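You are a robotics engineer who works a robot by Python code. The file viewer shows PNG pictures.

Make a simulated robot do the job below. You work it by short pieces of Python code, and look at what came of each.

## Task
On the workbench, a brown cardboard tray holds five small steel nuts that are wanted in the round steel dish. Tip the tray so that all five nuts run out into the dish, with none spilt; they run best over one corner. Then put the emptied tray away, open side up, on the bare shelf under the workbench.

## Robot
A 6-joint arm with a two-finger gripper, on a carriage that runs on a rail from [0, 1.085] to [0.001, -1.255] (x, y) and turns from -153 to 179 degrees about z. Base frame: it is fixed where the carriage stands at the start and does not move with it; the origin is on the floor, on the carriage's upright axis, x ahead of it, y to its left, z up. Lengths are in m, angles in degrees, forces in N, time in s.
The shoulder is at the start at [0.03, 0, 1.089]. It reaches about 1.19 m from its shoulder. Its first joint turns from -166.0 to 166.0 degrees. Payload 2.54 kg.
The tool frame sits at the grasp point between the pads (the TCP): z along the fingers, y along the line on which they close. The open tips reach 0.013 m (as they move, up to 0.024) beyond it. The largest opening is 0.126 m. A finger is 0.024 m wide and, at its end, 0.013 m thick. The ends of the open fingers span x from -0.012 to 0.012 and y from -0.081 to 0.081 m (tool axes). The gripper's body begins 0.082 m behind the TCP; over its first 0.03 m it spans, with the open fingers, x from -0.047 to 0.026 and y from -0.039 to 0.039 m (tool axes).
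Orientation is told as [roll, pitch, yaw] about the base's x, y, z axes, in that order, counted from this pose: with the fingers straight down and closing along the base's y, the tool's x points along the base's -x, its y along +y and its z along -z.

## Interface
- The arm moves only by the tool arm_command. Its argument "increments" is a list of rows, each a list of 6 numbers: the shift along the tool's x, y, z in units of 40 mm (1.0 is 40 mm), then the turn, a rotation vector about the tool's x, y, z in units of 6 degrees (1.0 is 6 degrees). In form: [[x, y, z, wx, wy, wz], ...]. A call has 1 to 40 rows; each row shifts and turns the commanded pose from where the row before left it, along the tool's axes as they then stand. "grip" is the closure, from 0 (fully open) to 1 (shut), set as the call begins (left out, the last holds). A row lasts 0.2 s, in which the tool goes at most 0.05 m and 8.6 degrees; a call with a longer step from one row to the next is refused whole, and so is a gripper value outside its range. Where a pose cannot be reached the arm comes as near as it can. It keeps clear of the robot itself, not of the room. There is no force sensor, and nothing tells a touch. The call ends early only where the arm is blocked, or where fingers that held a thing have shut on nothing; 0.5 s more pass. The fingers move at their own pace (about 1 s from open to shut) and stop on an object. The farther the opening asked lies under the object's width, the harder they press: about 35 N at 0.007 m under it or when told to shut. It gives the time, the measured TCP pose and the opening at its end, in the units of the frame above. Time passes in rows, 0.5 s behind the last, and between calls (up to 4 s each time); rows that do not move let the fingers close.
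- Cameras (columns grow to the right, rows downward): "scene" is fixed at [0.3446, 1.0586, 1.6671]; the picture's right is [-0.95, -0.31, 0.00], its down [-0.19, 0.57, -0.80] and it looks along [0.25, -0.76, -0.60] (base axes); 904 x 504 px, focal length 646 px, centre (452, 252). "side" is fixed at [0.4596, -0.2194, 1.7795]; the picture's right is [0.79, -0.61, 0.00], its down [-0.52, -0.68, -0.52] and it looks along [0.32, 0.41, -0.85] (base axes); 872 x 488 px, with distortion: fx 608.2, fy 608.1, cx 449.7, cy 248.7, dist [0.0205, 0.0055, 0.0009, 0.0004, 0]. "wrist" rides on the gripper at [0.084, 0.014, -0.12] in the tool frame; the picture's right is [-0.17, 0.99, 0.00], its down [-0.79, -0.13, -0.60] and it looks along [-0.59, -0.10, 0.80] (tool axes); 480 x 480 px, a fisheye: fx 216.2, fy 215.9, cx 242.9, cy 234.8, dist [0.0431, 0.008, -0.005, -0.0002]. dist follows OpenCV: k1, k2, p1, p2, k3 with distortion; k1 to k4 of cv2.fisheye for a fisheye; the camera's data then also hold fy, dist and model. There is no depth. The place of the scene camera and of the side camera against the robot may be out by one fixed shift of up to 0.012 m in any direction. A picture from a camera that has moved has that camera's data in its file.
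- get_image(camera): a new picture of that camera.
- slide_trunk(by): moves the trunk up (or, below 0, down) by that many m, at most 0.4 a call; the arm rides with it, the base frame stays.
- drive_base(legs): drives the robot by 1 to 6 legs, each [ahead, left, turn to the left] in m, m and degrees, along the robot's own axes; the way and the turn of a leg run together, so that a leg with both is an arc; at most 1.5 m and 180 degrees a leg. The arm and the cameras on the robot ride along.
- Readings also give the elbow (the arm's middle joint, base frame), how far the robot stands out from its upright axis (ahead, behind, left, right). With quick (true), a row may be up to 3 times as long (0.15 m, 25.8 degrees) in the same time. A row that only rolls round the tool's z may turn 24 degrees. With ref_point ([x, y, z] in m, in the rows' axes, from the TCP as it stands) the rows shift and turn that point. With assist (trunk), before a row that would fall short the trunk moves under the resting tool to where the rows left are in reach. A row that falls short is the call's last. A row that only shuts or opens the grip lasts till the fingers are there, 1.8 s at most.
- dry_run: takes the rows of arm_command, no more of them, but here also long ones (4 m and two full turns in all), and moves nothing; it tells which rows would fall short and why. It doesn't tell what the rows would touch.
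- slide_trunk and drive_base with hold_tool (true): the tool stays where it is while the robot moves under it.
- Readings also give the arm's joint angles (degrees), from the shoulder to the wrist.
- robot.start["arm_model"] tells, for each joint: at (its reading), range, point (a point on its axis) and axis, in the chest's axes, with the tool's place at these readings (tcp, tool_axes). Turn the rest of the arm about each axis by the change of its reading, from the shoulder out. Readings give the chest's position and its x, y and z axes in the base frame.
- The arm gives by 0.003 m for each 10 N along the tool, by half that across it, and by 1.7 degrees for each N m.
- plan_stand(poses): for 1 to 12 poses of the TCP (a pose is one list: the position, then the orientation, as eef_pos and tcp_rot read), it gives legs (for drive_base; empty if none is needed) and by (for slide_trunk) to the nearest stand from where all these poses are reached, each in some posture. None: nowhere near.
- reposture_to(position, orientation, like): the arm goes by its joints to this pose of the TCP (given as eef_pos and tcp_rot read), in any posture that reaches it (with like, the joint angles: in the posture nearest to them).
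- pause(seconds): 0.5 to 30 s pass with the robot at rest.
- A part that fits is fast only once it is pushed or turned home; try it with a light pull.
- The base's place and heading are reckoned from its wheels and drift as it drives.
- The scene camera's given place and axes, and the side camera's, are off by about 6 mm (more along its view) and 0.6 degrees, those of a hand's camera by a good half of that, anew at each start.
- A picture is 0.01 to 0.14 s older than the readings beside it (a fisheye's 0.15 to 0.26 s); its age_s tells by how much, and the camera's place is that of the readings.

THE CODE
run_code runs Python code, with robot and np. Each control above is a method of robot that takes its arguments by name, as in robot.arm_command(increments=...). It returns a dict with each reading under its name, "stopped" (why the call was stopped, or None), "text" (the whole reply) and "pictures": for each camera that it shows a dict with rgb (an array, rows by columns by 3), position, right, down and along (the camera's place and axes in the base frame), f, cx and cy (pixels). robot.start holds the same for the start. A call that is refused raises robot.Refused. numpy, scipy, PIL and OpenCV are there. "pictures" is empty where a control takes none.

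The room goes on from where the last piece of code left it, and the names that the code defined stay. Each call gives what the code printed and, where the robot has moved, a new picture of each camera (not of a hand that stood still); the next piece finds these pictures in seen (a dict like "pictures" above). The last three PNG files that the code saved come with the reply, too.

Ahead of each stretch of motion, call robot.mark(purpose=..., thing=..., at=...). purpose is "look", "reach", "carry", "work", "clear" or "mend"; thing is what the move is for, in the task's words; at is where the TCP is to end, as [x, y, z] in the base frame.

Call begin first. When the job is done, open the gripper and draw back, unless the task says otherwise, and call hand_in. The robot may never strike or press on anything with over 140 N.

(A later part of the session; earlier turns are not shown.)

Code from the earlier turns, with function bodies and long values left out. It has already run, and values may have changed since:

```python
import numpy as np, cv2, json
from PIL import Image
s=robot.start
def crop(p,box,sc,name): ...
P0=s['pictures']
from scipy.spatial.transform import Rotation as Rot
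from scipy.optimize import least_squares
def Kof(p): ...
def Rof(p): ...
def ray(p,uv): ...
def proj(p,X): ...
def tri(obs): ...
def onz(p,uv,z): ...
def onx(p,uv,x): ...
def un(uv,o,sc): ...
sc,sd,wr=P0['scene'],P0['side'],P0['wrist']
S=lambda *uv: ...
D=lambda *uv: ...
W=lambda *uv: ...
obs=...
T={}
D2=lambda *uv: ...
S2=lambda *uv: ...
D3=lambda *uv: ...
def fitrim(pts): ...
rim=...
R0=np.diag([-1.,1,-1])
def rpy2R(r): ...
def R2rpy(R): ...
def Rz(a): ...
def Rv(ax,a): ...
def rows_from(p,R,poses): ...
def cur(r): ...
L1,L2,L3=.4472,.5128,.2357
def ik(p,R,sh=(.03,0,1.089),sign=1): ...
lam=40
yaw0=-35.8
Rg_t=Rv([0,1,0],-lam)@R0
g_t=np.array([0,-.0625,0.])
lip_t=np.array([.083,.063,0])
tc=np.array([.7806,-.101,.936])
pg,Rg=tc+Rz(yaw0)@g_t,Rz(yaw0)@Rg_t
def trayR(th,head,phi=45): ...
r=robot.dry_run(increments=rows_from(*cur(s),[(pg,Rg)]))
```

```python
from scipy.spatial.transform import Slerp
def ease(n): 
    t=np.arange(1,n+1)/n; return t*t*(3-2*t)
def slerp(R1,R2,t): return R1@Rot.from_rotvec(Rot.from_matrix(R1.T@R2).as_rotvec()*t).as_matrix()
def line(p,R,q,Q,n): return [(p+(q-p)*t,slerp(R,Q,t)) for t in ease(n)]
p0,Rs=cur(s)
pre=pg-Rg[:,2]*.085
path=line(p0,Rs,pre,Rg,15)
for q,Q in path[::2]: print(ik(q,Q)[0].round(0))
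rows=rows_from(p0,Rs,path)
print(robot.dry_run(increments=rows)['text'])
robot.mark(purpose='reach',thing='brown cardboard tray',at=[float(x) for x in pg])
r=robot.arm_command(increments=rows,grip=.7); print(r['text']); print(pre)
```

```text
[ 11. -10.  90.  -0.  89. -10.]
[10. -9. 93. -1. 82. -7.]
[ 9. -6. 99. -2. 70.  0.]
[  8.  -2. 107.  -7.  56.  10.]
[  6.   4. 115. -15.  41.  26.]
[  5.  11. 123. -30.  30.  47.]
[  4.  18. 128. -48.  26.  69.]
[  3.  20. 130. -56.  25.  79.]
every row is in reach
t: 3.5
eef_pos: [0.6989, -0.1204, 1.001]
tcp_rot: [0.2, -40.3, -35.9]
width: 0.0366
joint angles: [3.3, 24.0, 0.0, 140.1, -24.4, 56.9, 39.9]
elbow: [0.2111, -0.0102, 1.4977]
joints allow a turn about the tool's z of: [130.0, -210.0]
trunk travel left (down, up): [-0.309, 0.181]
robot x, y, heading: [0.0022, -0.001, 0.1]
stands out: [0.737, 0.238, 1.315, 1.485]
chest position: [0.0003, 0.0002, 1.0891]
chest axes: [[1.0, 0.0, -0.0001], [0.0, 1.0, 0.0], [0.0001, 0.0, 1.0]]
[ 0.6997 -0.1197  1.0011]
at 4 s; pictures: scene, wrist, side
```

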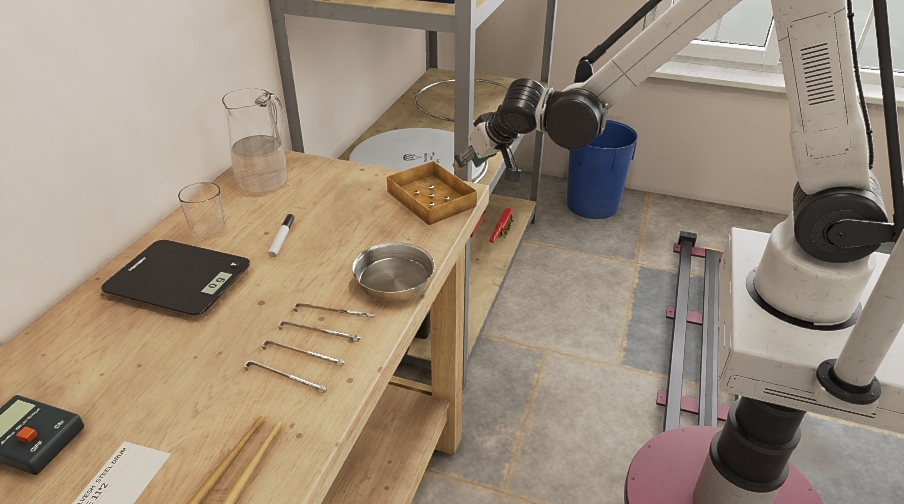

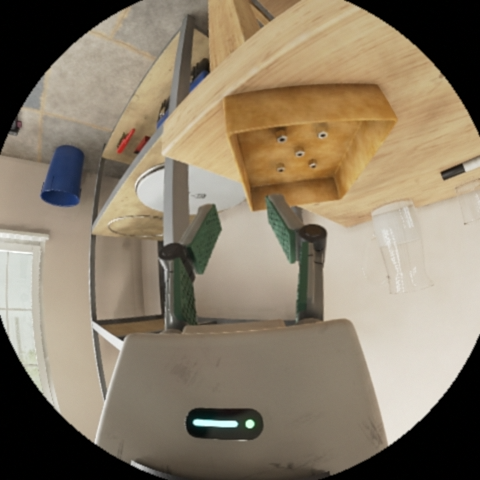

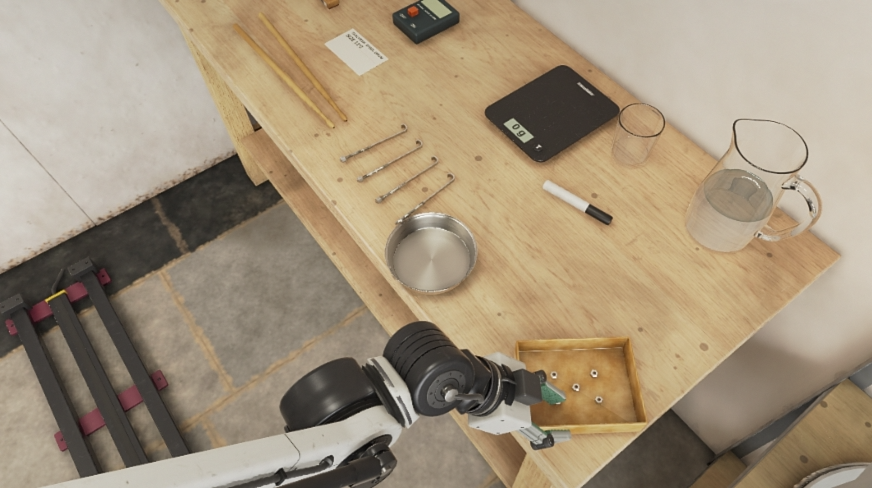

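```python
r1=r; P1=dict(seen)
p1,R1=cur(r1)
w=p1-R1[:,2]*L3-np.array([.03,0,1.0891]); rr=np.hypot(w[0],w[1])
a=np.radians(24.0); f=np.radians(140.1)
dz=w[2]-L1*np.cos(a); dr=rr-L1*np.sin(a); print(dz/np.cos(f), dr-dz*np.tan(f))
crop(P1['wrist'],(150,60,420,290),4,'a.png'); crop(P1['side'],(440,320,680,470),5,'b.png'); crop(P1['scene'],(380,60,620,230),5,'c.png')
print({k:v for k,v in P1['wrist'].items() if k!='rgb'})
print((proj(P1['wrist'],np.array(list(T.values())))-[150,60])*4)
```

```text
0.413050172787125 0.0990051333560577
{'position': array([ 0.5921, -0.0256,  1.0371]), 'right': array([0.6806, 0.7243, 0.1105]), 'down': array([ 0.0955, -0.2372,  0.9667]), 'along': array([ 0.7265, -0.6474, -0.2307]), 'f': 216.2, 'cx': 242.9, 'cy': 234.8, 'fy': 215.9, 'dist': array([ 0.0431,  0.008 , -0.005 , -0.0002]), 'model': 'fisheye', 'age_s': 0.168}
[[756.2544 549.6045]
 [402.846  596.0552]
 [311.7296 279.0505]
 [981.157  222.2575]]
at 4 s; pictures: a.png, b.png, c.png
```

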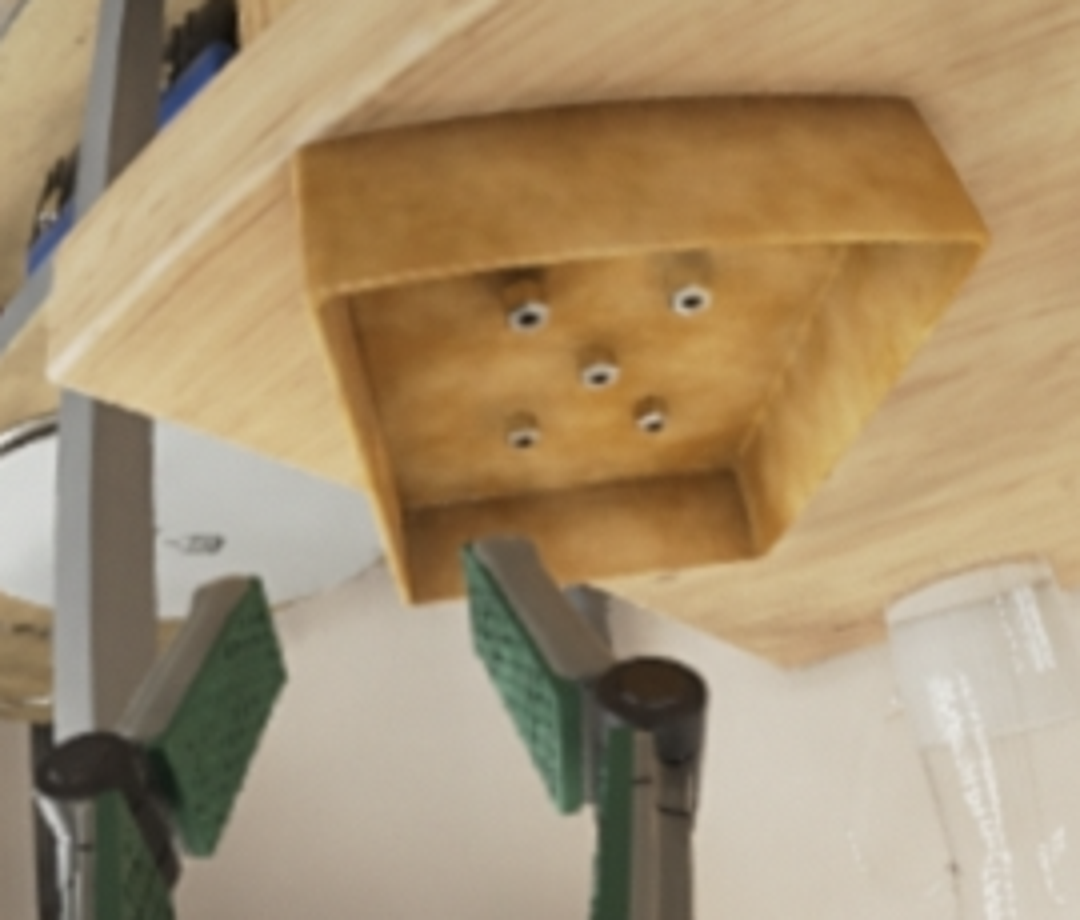

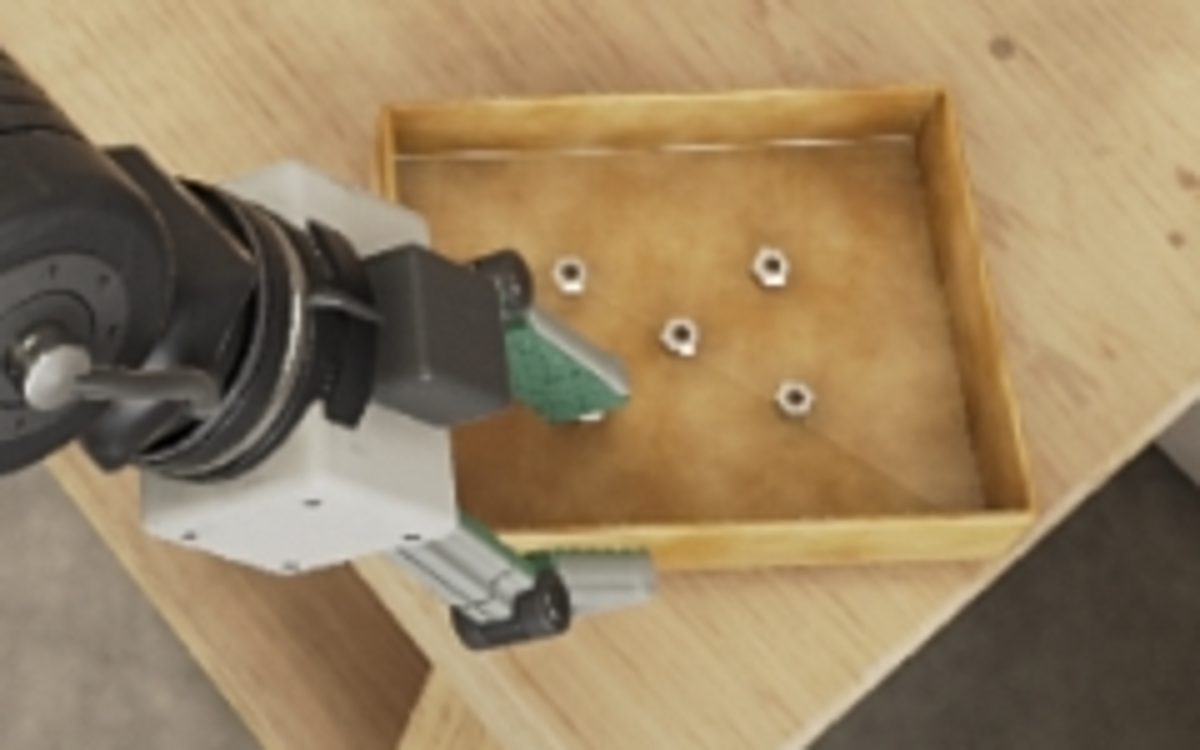

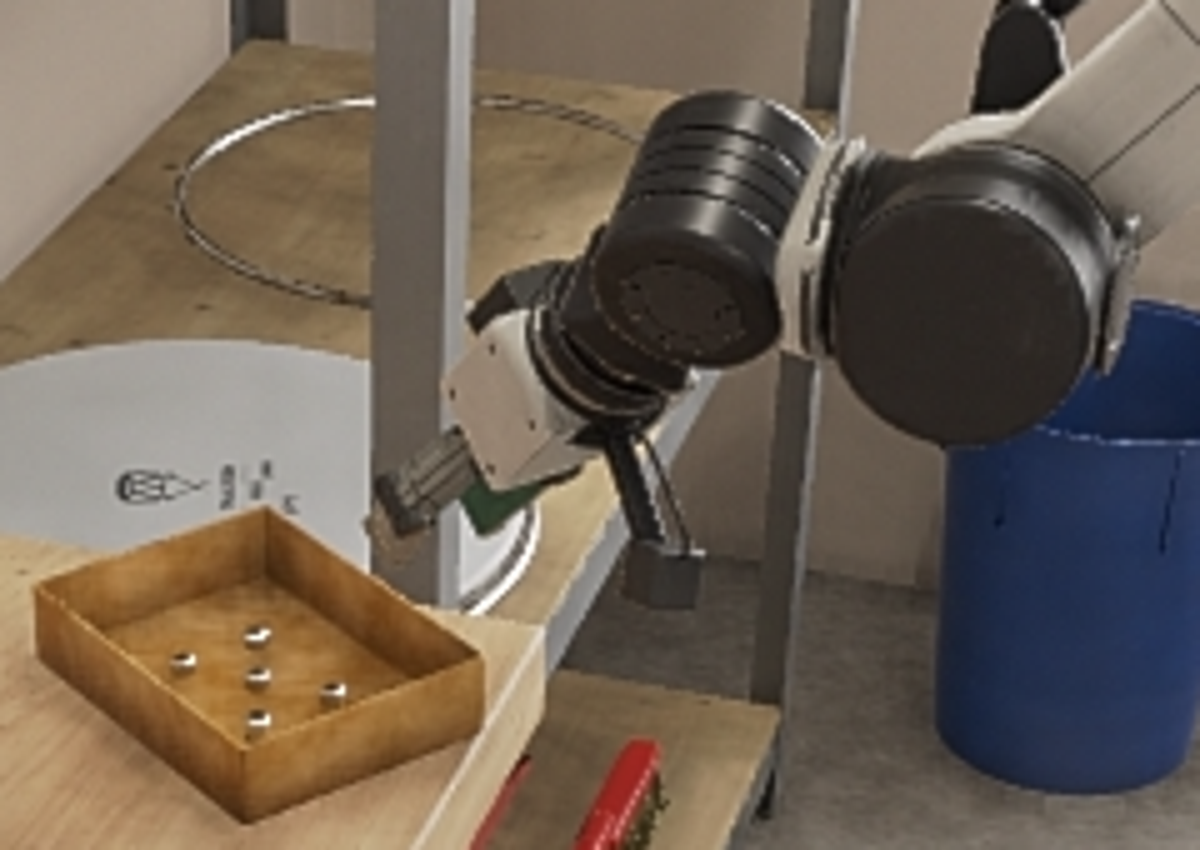

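```python
w1=P1['wrist']
W1=lambda *uv:(w1,un(uv,(150,60),4)); D4=lambda *uv:(sd,un(uv,(440,320),5))
def adj(p,q):
    p=dict(p); R=Rof(p); U,_,Vt=np.linalg.svd(R); R=U@Vt
    p['position']=np.array(p['position'])+R@q[:3]; R=R@Rot.from_rotvec(q[3:]).as_matrix(); p['right'],p['down'],p['along']=R.T; return p
def cid(p): return {None:0,'radial':1,'fisheye':2}[p.get('model')]
free=[[S(519,311),D(626,378),W1(651,423)],[S(609,280),D(655,537),W1(523,439)],[S(609,328),D(518,460),W1(598,376)],[S(699,348),D(407,545),W1(528,317)],[S(609,382),D(385,386),W1(690,301)],
 [S(950,272),W(98,385),W1(52,378)],[S(384,836),D2(494,517)],[S2(597,686),W(237,152)]]
bench=[[S(236,296),D(903,117)],[S2(86,356),D3(549,379)],[S2(199,601),D3(379,359),W(906,325)],[S(470,596),D(55,25),W(467,442)],[S2(321,559),D3(367,406),W(881,289)]]
sg={'A':(1,1),'B':(1,-1),'C':(-1,-1),'D':(-1,1)}
top={'A':[S(340,223),D(840,161),W1(765,557)],'B':[S(620,126),D(943,680),W1(408,605)],'C':[S(880,304),D(212,703),W1(312,298)],'D':[S(595,420),D(160,185),W1(991,238)]}
bot={'A':[S(344,305)],'C':[S(880,398),D(200,750),W1(295,150),W(234,367)],'D':[S(596,510),W1(908,97)]}
tips=[((1,-1),W1(257,577)),((-1,-1),W1(287,678)),((1,1),W1(463,547)),((-1,1),W1(470,650)),((-1,1),D4(630,402)),((1,1),D4(555,422)),((-1,-1),D4(650,550))]
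def res(x):
    cams=x[:18].reshape(3,6); cx,cy,yw,hl,hw,zt,zb,tz,tx=x[18:27]; F=x[27:27+3*len(free)].reshape(-1,3); B=x[27+3*len(free):].reshape(-1,2)
    out=[]
    def e(o,X,sig=.6): out.extend((proj(adj(o[0],cams[cid(o[0])]),X)[0]-o[1])/sig)
    for dct,z in((top,zt),(bot,zb)):
        for k,os in dct.items():
            X=np.array([cx,cy,z])+Rz(yw)@np.array([sg[k][0]*hl,sg[k][1]*hw,0])
            for o in os: e(o,X)
    for X,os in zip(F,free):
        for o in os: e(o,X)
    for X,os in zip(B,bench):
        for o in os: e(o,np.r_[X,zb])
    for (a,b),o in tips: e(o,p1+R1@np.array([a*tx,b*.0183,tz]),1.2)
    out.extend(cams[0]/([.008]*3+[.008]*3)); out.extend(cams[1]/([.008]*3+[.008]*3)); out.extend(cams[2]/([.0025]*3+[.005]*3)); out.append((tx-.0115)/.001); out.append((tz-.023)/.002)
    return np.array(out)
x0=np.r_[np.zeros(18),.78,-.1,-35.8,.083,.063,.936,.9,.023,.012,np.ravel([tri(o)[0] for o in free]),np.ravel([tri(o)[0][:2] for o in bench])]
o=least_squares(res,x0,loss='soft_l1',x_scale='jac'); x=o.x
print(x[:18].reshape(3,6)); print(x[18:27]); print(x[27:27+3*len(free)].reshape(-1,3)); print(np.round(o.fun,1))
C=np.linalg.inv(o.jac.T@o.jac); print(np.sqrt(np.diag(C))[18:51])
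cams=x[:18].reshape(3,6); A_=lambda p:adj(p,cams[cid(p)])
print(fitrim([(A_(p),uv) for p,uv in rim]))
```

```text
[[-0.0011 -0.005   0.0029  0.0005 -0.0033 -0.0094]
 [ 0.0016  0.005  -0.0035  0.0049 -0.0024  0.0018]
 [ 0.0011 -0.0002  0.0001 -0.0047 -0.0022  0.0034]]
[  0.7837  -0.1018 -35.4394   0.0837   0.0636   0.939    0.8999   0.0228   0.0116]
[[ 0.8196 -0.1033  0.9104]
 [ 0.7966 -0.1358  0.9103]
 [ 0.7836 -0.102   0.9107]
 [ 0.7478 -0.1007  0.9103]
 [ 0.771  -0.0682  0.9106]
 [ 0.679  -0.2009  0.8987]
 [ 0.7461  0.2021  0.9105]
 [ 0.7355 -0.0933  0.2419]]
[ 0.1 -0.9 -1.3 -0.1 -0.9 -0.1  0.  -0.3  0.7 -1.2  0.4  0.3  0.6  0.9  1.1  0.2 -0.5 -0.2 -1.  -0.6  0.2  0.2 -0.4 -0.1  0.6  1.2 -0.2  0.1 -0.3
 -0.2  0.  -0.8 -0.9 -1.  -0.7  0.3  0.6  0.5  0.  -0.1  0.1  0.4  0.3 -0.  -0.6 -0.2 -0.3  0.1 -0.1  0.  -0.3  0.1 -0.1  0.3  0.1  0.1 -0.3 -0.2
 -0.2  0.2  0.  -0.  -0.2 -0.5  0.   0.1  0.1 -0.2  0.2  0.7  0.  -0.2  0.1  0.3 -0.2 -0.1 -0.1  0.1  0.5  0.2  0.1  3.   0.4 -0.3  0.  -0.4  0.2
 -0.1  0.  -0.3  0.   0.4  0.2  0.2 -0.1  0.1  0.1  0.   0.1  0.   0.3  0.1  0.4 -0.4 -0.  -0.8  0.1  0.   1.1  0.1  0.7 -0.2 -1.3  0.1  0.1  0.3
 -0.1  0.9 -0.1  0.8 -0.2 -0.3 -0.1 -0.6  0.4  0.1 -0.4 -1.2  0.2  0.6 -0.4  0.6 -0.3  0.2  0.4 -0.1  0.  -0.9 -0.4  0.7  0.1 -0.1]
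[0.0013 0.001  0.2482 0.0006 0.0005 0.0014 0.0016 0.0015 0.0005 0.0017 0.0011 0.0016 0.0016 0.0012 0.0017 0.0016 0.0011 0.0017 0.0014 0.001  0.0017
 0.0015 0.001  0.0017 0.0015 0.0026 0.0025 0.0019 0.0019 0.002  0.0049 0.0046 0.0082]
(array([0.746 , 0.2012, 0.9401, 0.0752]), array([-0.0001,  0.0007,  0.0009, -0.0003, -0.0008, -0.0012,  0.0001, -0.    , -0.0005, -0.0006,  0.001 ,  0.0003, -0.001 ,  0.001 , -0.0005,
        0.001 ]))
at 4 s; pictures: none, as the robot has not moved
```

```python
yaw0=-35.44; tc=np.array([.7837,-.1018,.939]); HL,HW,HT=.0837,.0636,.039
g_t=np.array([-.005,-.0624,-.003]); lip_t=np.array([HL,HW,0])
pg,Rg=tc+Rz(yaw0)@g_t,Rz(yaw0)@Rg_t
robot.mark(purpose='reach',thing='brown cardboard tray',at=[float(x) for x in pg])
r=robot.arm_command(increments=rows_from(p1,R1,line(p1,R1,pg,Rg,7))); print(r['text']); print(pg,R2rpy(Rg))
crop(r['pictures']['wrist'],(130,120,430,380),4,'a.png'); crop(r['pictures']['side'],(440,320,680,470),5,'b.png'); crop(r['pictures']['scene'],(380,100,560,240),6,'c.png')
```

```text
t: 5.4
eef_pos: [0.7459, -0.1486, 0.9348]
tcp_rot: [-0.1, -39.7, -35.2]
width: 0.0366
joint angles: [5.9, 35.3, 0.0, 144.9, -22.2, 56.2, 36.2]
elbow: [0.2894, -0.026, 1.4532]
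joints allow a turn about the tool's z of: [130.0, -210.0]
trunk travel left (down, up): [-0.309, 0.181]
robot x, y, heading: [0.0022, -0.001, 0.1]
stands out: [0.783, 0.238, 1.315, 1.485]
chest position: [0.0002, 0.0002, 1.089]
chest axes: [[1.0, 0.0, 0.0], [0.0, 1.0, 0.0], [0.0, 0.0, 1.0]]
[ 0.7434 -0.1497  0.936 ] [ -0.   -40.   -35.44]
Traceback (most recent call last):
  File "code8", line 7, in <module>
    crop(r['pictures']['wrist'],(130,120,430,380),4,'a.png'); crop(r['pictures']['side'],(440,320,680,470),5,'b.png'); crop(r['pictures']['scene'],(380,100,560,240),6,'c.png')
         ~~~~~~~~~~~~~^^^^^^^^^
KeyError: 'wrist'
at 5 s; pictures: scene, wrist, side
```

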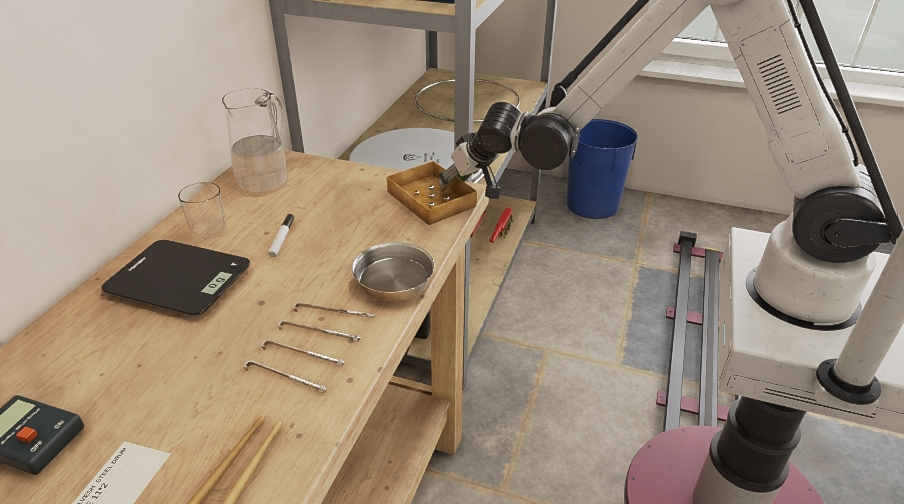

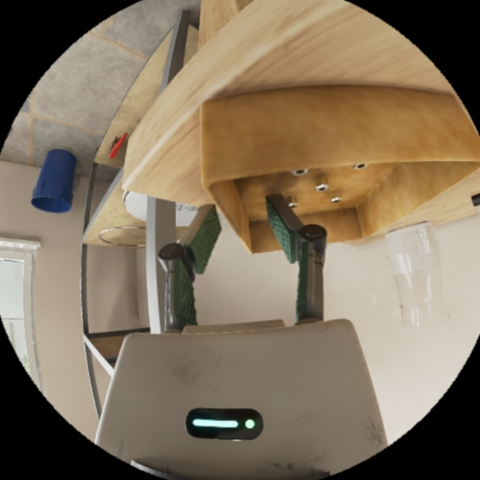

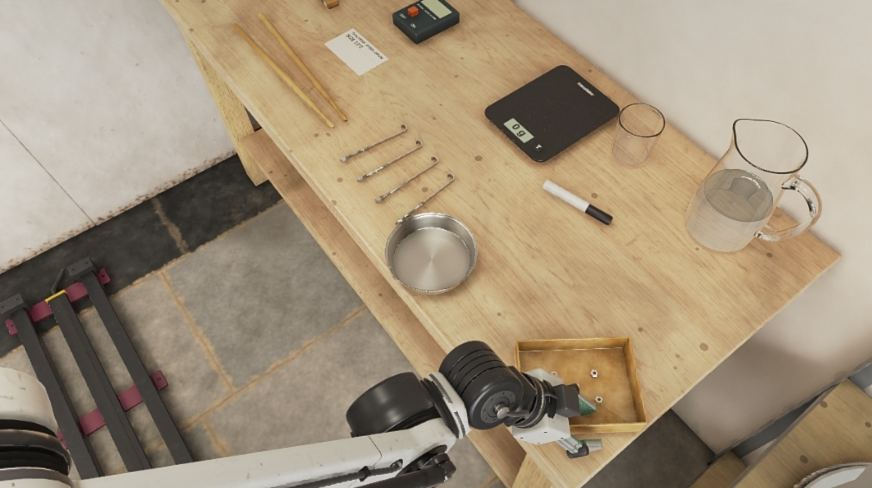

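```python
def apply_rows(p,R,rows):
    for r_ in rows:
        p=p+R@np.array(r_[:3])*.04; R=R@Rot.from_rotvec(np.radians(np.array(r_[3:])*6)).as_matrix()
    return p,R
cmd=apply_rows(pre,rpy2R([0,-40,-35.8]),rows_from(p1,R1,line(p1,R1,pg,Rg,7)))
print(cmd[0],R2rpy(cmd[1]))
def go(path,**k):
    global cmd
    r=robot.arm_command(increments=rows_from(*cmd,path),**k); print(r['text'])
    cmd=path[-1] if not r['stopped'] else cur(r)
    print('cmd',cmd[0],R2rpy(cmd[1])); return r
r=go([cmd],grip=1); rg=r
pw=robot.get_image(camera='wrist')['pictures']['wrist']; crop(pw,(150,70,480,340),3,'a.png')
```

```text
[ 0.7439 -0.149   0.9358] [ -0.196  -39.6988 -35.3434]
t: 6.4
eef_pos: [0.7458, -0.1485, 0.9348]
tcp_rot: [-0.1, -39.7, -35.2]
width: 0.0013
joint angles: [5.9, 35.3, 0.0, 144.9, -22.2, 56.3, 36.3]
elbow: [0.2894, -0.026, 1.4532]
joints allow a turn about the tool's z of: [130.0, -210.0]
trunk travel left (down, up): [-0.309, 0.181]
robot x, y, heading: [0.0022, -0.001, 0.1]
stands out: [0.771, 0.238, 1.315, 1.485]
chest position: [0.0002, 0.0002, 1.089]
chest axes: [[1.0, 0.0, 0.0], [0.0, 1.0, 0.0], [0.0, 0.0, 1.0]]
cmd [ 0.7439 -0.149   0.9358] [ -0.196  -39.6988 -35.3434]
at 6 s; pictures: scene, wrist, side, a.png
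```

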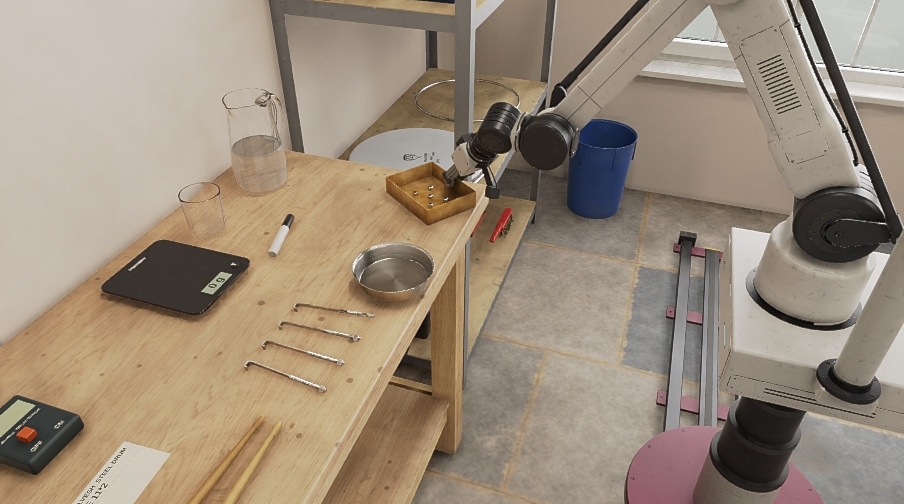

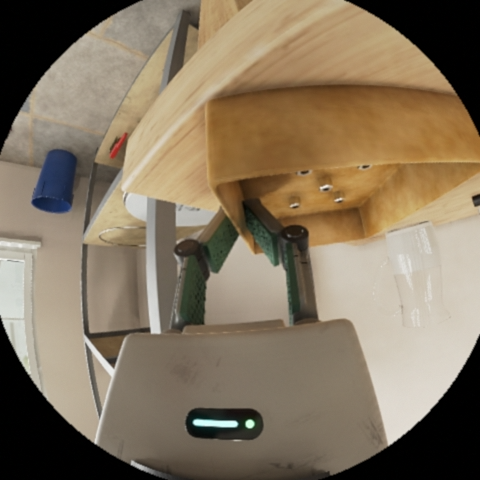

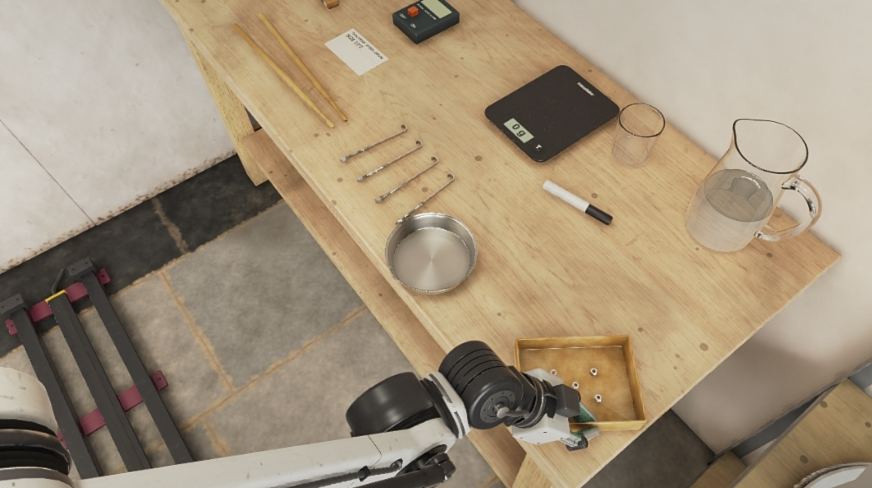

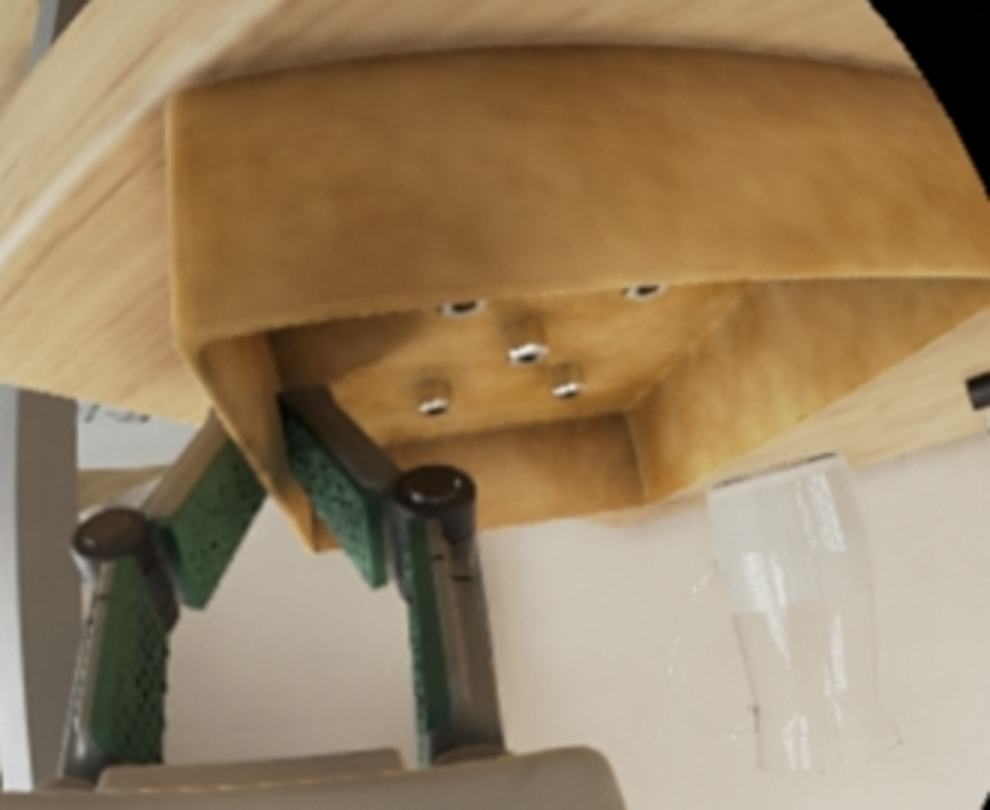

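```python
pG,RG=cur(rg); PW_G=pw
def intool(pic,uv,p,R,xx):
    o,d=ray(A_(pic),uv); o=R.T@(o-p); d=R.T@d; return o+d*(xx-o[0])/d[0]
for uv,xx in [((280,395),.012),((288,470),-.012),((372,587),-.012),((365,490),.012),((205,605),-.012),((165,532),.012)]:
    print(intool(pw,un(uv,(150,70),3),pG,RG,xx))
print()
for uv,xx in [((287,678),-.012),((212,850),-.012),((470,650),-.012),((560,810),-.012)]:
    print(intool(w1,un(uv,(150,60),4),p1,R1,xx))
L2,LO=.4131,.0995
def ik(p,R,sh=(.03,0,1.089)):
    w=p-R[:,2]*L3-np.array(sh); yaw=np.degrees(np.arctan2(w[1],w[0])); r=np.hypot(w[0],w[1])-LO; d=np.hypot(r,w[2])
    a=np.arctan2(r,w[2])-np.arccos((L1**2+d*d-L2**2)/(2*L1*d)); e=np.array([L1*np.sin(a),L1*np.cos(a)])
    f=np.degrees(np.arctan2(r-e[0],w[2]-e[1]))%360
    M=Rz(yaw).T@R@R0.T@Rv([0,1,0],90)
    j=Rot.from_matrix(M).as_euler('XYX',degrees=True)
    E=np.array(sh)+Rz(yaw)@np.array([e[0],0,e[1]])
    return np.array([-yaw,np.degrees(a),f,*j]),E,w+np.array(sh)
print(ik(pG,RG))
for head in (-60,-36,-15):
  print('head',head)
  for th in (0,20,40,60,90,110,125,140):
    Q=trayR(th,head); lip=np.array([.745,.2,.935+.06*max(0,np.cos(np.radians(th)))])
    p=lip+Q@(g_t-lip_t); R=Q@Rg_t; j,E,w=ik(p,R)
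    print(th,p.round(3),j.round(0),w.round(3),'n',Q[:,2].round(2),'g tool',(-R[2]).round(2))
```

```text
[0.012  0.0028 0.0168]
[-0.012   0.0008  0.02  ]
[-0.012   0.0179 -0.0262]
[ 0.012   0.0187 -0.0248]
[-0.012  -0.0174 -0.0256]
[ 0.012  -0.0187 -0.0293]

[-0.012  -0.0191  0.0232]
[-0.012  -0.0281 -0.0231]
[-0.012   0.0182  0.0239]
[-0.012   0.0283 -0.0236]
(array([  5.9092,  35.3403, 144.8205, -22.2031,  56.2035,  36.1496]), array([ 0.2873, -0.0266,  1.4538]), array([ 0.623 , -0.0614,  1.1161]))
head -60
0 [0.592 0.214 0.992] [-35.  29. 138. -40.  93.  94.] [0.516 0.345 1.173] n [0. 0. 1.] g tool [ 0.64 -0.    0.77]
20 [0.608 0.149 1.04 ] [-25.  21. 129. -29.  88.  56.] [0.551 0.248 1.247] n [0.34 0.06 0.94] g tool [0.42 0.24 0.88]
40 [0.685 0.095 1.076] [-18.  23. 122. -28.  84.   7.] [0.629 0.192 1.283] n [0.43 0.47 0.77] g tool [0.14 0.45 0.88]
60 [0.748 0.117 1.095] [-21.  30. 118. -39.  84. -21.] [0.674 0.246 1.278] n [0.24 0.83 0.5 ] g tool [-0.15  0.61  0.78]
90 [0.771 0.197 1.087] [-31.  42. 124. -63.  91. -37.] [0.666 0.379 1.194] n [0.01 1.   0.  ] g tool [-0.54  0.71  0.45]
110 [0.769 0.25  1.079] [-36.  51. 128. -80.  96. -47.] [0.653 0.452 1.118] n [-0.04  0.94 -0.34] g tool [-0.73  0.66  0.17]
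125 [0.767 0.286 1.061] [-38.  59. 132. -94.  98. -55.] [0.649 0.49  1.045] n [-0.04  0.82 -0.57] g tool [-0.81  0.58 -0.07]
140 [0.768 0.315 1.035] [ -39.   68.  135. -107.   99.  -64.] [0.656 0.51  0.965] n [-0.02  0.64 -0.77] g tool [-0.84  0.45 -0.29]
head -36
0 [0.599 0.15  0.992] [-28.  21. 144. -37.  74.  70.] [0.477 0.239 1.173] n [0. 0. 1.] g tool [ 0.64 -0.    0.77]
20 [0.641 0.098 1.04 ] [-18.  17. 131. -24.  73.  27.] [0.548 0.165 1.247] n [0.28 0.19 0.94] g tool [0.42 0.24 0.88]
40 [0.733 0.079 1.076] [-13.  23. 122. -22.  72. -19.] [0.642 0.146 1.283] n [0.2  0.61 0.77] g tool [0.14 0.45 0.88]
60 [0.782 0.126 1.095] [-19.  28. 120. -33.  69. -42.] [0.662 0.213 1.278] n [-0.12  0.86  0.5 ] g tool [-0.15  0.61  0.78]
90 [0.77  0.208 1.087] [-30.  33. 131. -61.  69. -49.] [0.601 0.331 1.194] n [-0.4   0.92  0.  ] g tool [-0.54  0.71  0.45]
110 [0.747 0.256 1.079] [-37.  40. 139. -80.  73. -51.] [0.559 0.392 1.118] n [-0.42  0.84 -0.34] g tool [-0.73  0.66  0.17]
125 [0.73  0.287 1.061] [-40.  48. 146. -94.  76. -54.] [0.54  0.426 1.045] n [-0.37  0.73 -0.57] g tool [-0.81  0.58 -0.07]
140 [0.719 0.315 1.035] [ -41.   58.  151. -108.   78.  -58.] [0.537 0.447 0.965] n [-0.28  0.58 -0.77] g tool [-0.84  0.45 -0.29]
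head -15
0 [0.627 0.101 0.992] [-17.  18. 146. -24.  57.  40.] [0.48  0.14  1.173] n [0. 0. 1.] g tool [ 0.64 -0.    0.77]
20 [0.684 0.067 1.04 ] [-10.  18. 130. -13.  64.  -2.] [0.574 0.097 1.247] n [0.2  0.28 0.94] g tool [0.42 0.24 0.88]
40 [0.777 0.083 1.076] [-10.  25. 120. -13.  64. -44.] [0.668 0.112 1.283] n [-0.03  0.64  0.77] g tool [0.14 0.45 0.88]
60 [0.806 0.144 1.095] [-16.  27. 120. -23.  57. -66.] [0.663 0.182 1.278] n [-0.42  0.76  0.5 ] g tool [-0.15  0.61  0.78]
90 [0.766 0.216 1.087] [-27.  27. 135. -53.  48. -64.] [0.563 0.271 1.194] n [-0.7   0.72  0.  ] g tool [-0.54  0.71  0.45]
110 [0.727 0.253 1.079] [-34.  33. 147. -77.  49. -56.] [0.502 0.313 1.118] n [-0.69  0.63 -0.34] g tool [-0.73  0.66  0.17]
125 [0.7   0.276 1.061] [-37.  41. 157. -95.  52. -52.] [0.473 0.337 1.045] n [-0.61  0.55 -0.57] g tool [-0.81  0.58 -0.07]
140 [0.68  0.298 1.035] [ -39.   52.  165. -111.   56.  -50.] [0.462 0.356 0.965] n [-0.47  0.44 -0.77] g tool [-0.84  0.45 -0.29]
at 6 s; pictures: none, as the robot has not moved
```

```python
q=cmd[0]+np.array([0,.005,.095])
robot.mark(purpose='carry',thing='brown cardboard tray with the five nuts',at=[float(x) for x in q])
r=go(line(*cmd,q,cmd[1],9))
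def snap():
    return {c:robot.get_image(camera=c)['pictures'][c] for c in('wrist','side','scene')}
P2=snap(); r2=r
crop(P2['wrist'],(150,70,480,340),3,'a.png'); crop(P2['side'],(460,310,720,488),4,'b.png'); crop(P2['scene'],(360,80,540,240),6,'c.png')
```

```text
t: 8.4
eef_pos: [0.7448, -0.1449, 1.0263]
tcp_rot: [-0.2, -39.6, -35.4]
width: 0.0002
joint angles: [5.6, 25.9, 0.0, 133.2, -22.4, 56.5, 36.6]
elbow: [0.2238, -0.0206, 1.4912]
joints allow a turn about the tool's z of: [130.0, -210.0]
trunk travel left (down, up): [-0.309, 0.181]
robot x, y, heading: [0.0022, -0.001, 0.1]
stands out: [0.77, 0.238, 1.315, 1.485]
chest position: [0.0001, 0.0002, 1.0891]
chest axes: [[1.0, 0.0, 0.0001], [0.0, 1.0, 0.0], [-0.0001, 0.0, 1.0]]
stopped in row 9: the held thing left the tool; the commanded pose is now the measured one
cmd [ 0.7448 -0.1449  1.0263] [ -0.2 -39.6 -35.4]
at 8 s; pictures: scene, wrist, side, a.png, b.png, c.png
```

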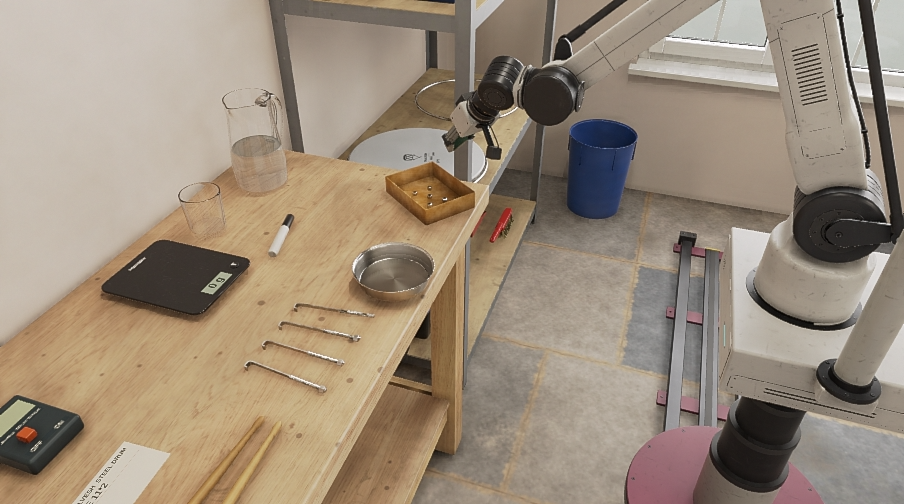

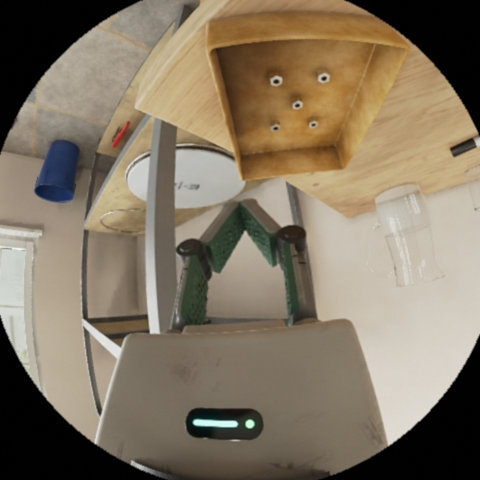

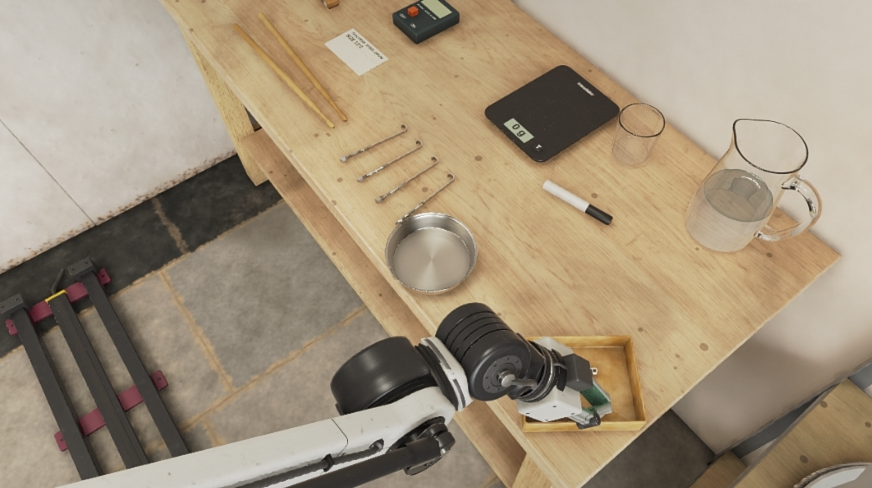

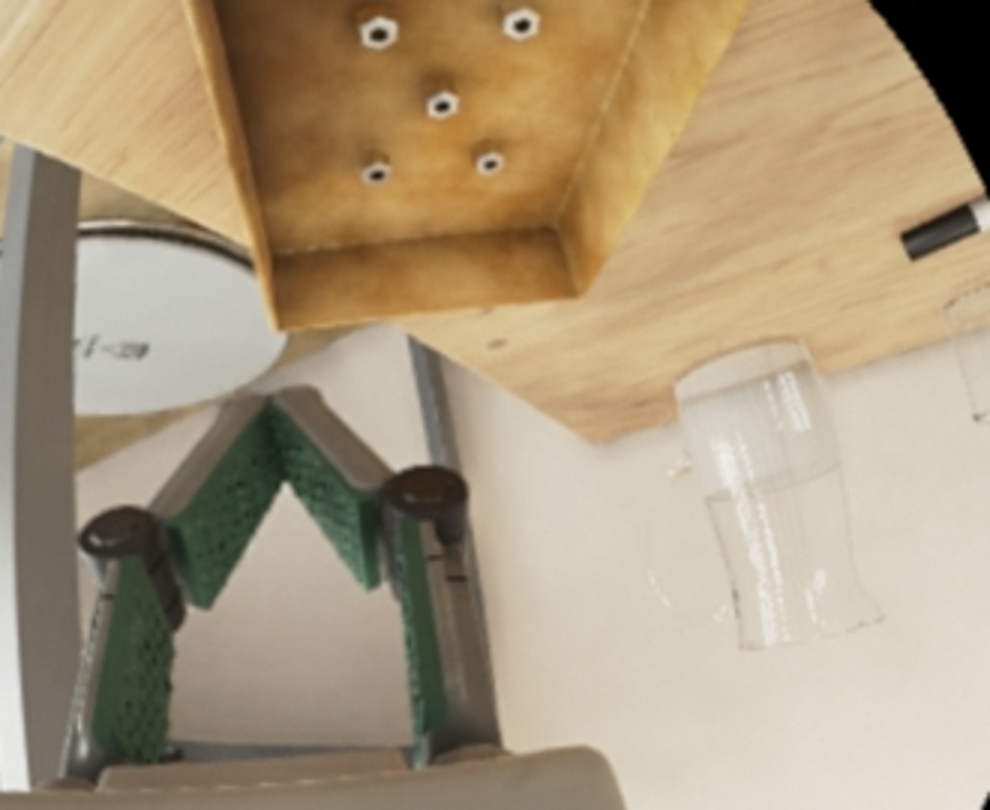

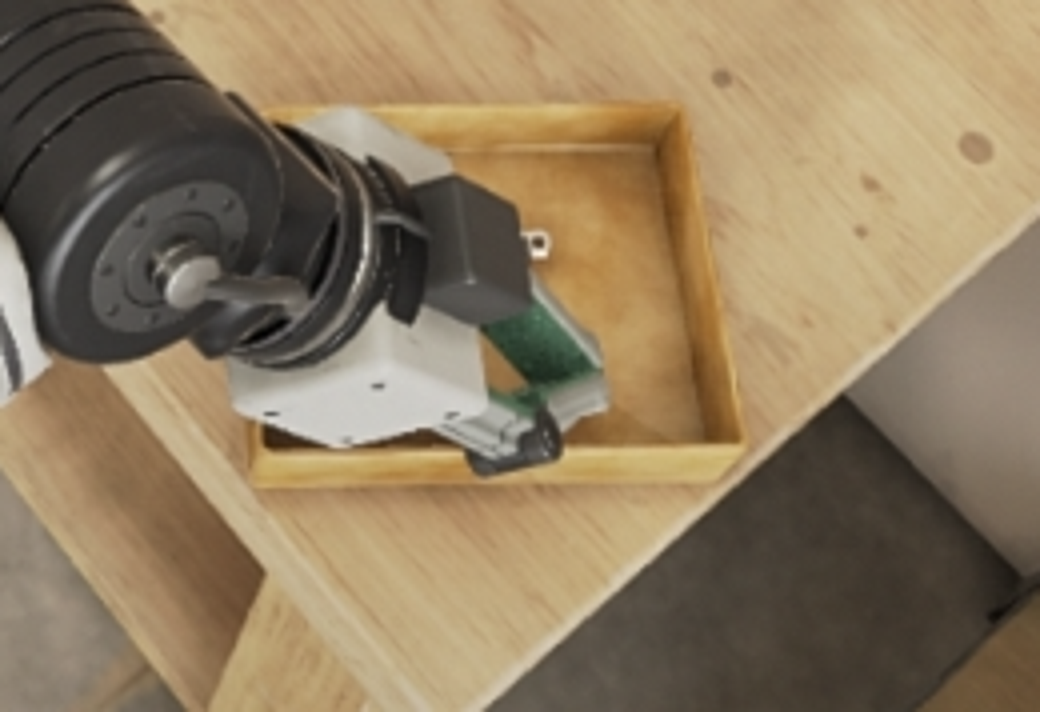

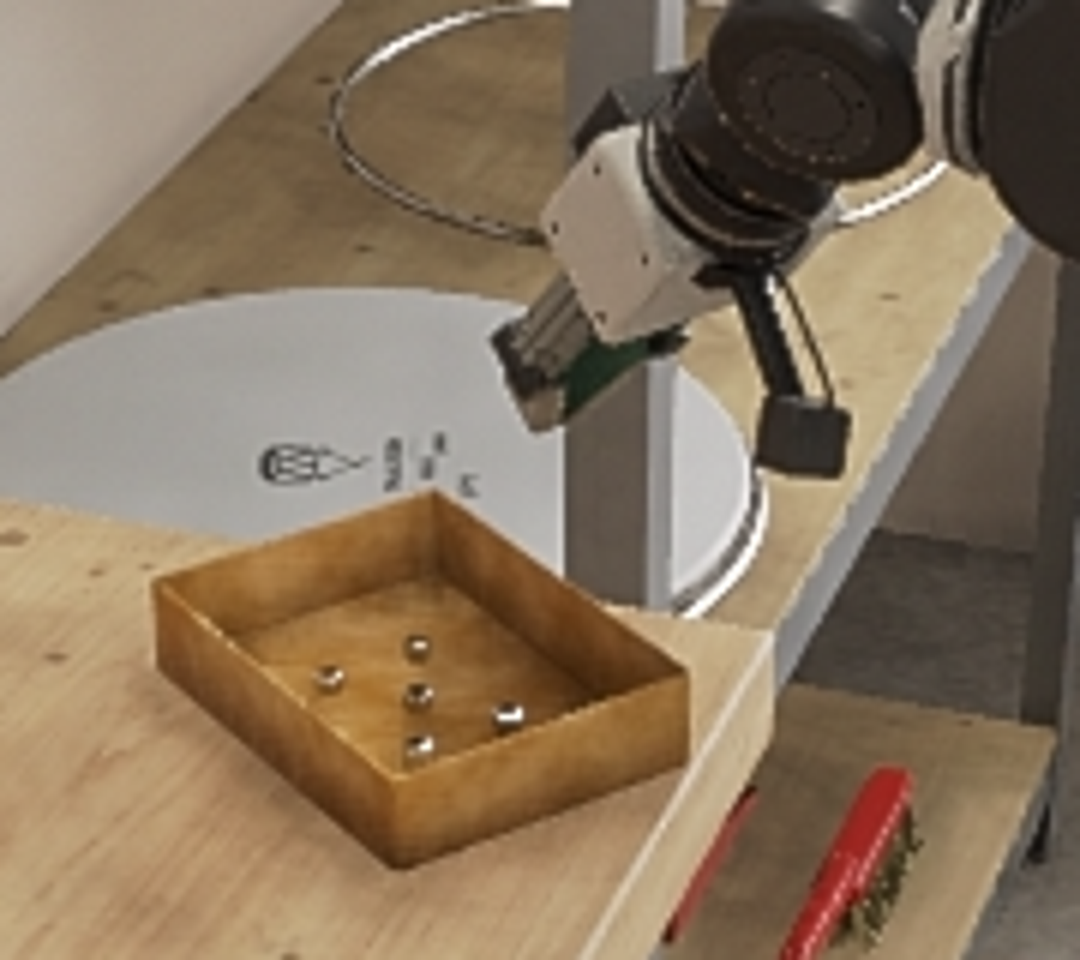

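```python
def ortho(pic,z,c=(.7837,-.1018),yw=-35.44,half=(.11,.09),res=.0002):
    a=np.arange(-half[0],half[0],res); b=np.arange(half[1],-half[1],-res); U,V=np.meshgrid(a,b)
    X=np.c_[U.ravel(),V.ravel(),0*U.ravel()]@Rz(yw).T+[c[0],c[1],z]
    uv=proj(A_(pic),X).astype(np.float32).reshape(*U.shape,2)
    return cv2.remap(pic['rgb'],uv[...,0],uv[...,1],cv2.INTER_CUBIC)
ims=[ortho(p,.9105,half=(.055,.04)) for p in (w1,PW_G,P2['wrist'])]
Image.fromarray(np.hstack(ims)).save('a.png')
ims=[ortho(p,.939,res=.0004) for p in (w1,PW_G,P2['wrist'])]
for im in ims:
    cv2.rectangle(im,(int((.11-HL)/.0004),int((.09-HW)/.0004)),(int((.11+HL)/.0004),int((.09+HW)/.0004)),(0,0,255),1)
Image.fromarray(np.hstack(ims)).save('b.png')
Image.fromarray(np.hstack([cv2.resize(p['rgb'][170:340,165:325],None,fx=5,fy=5,interpolation=cv2.INTER_CUBIC) for p in (PW_G,P2['wrist'])])).save('c.png')
```

```text
at 8 s; pictures: a.png, b.png, c.png
```

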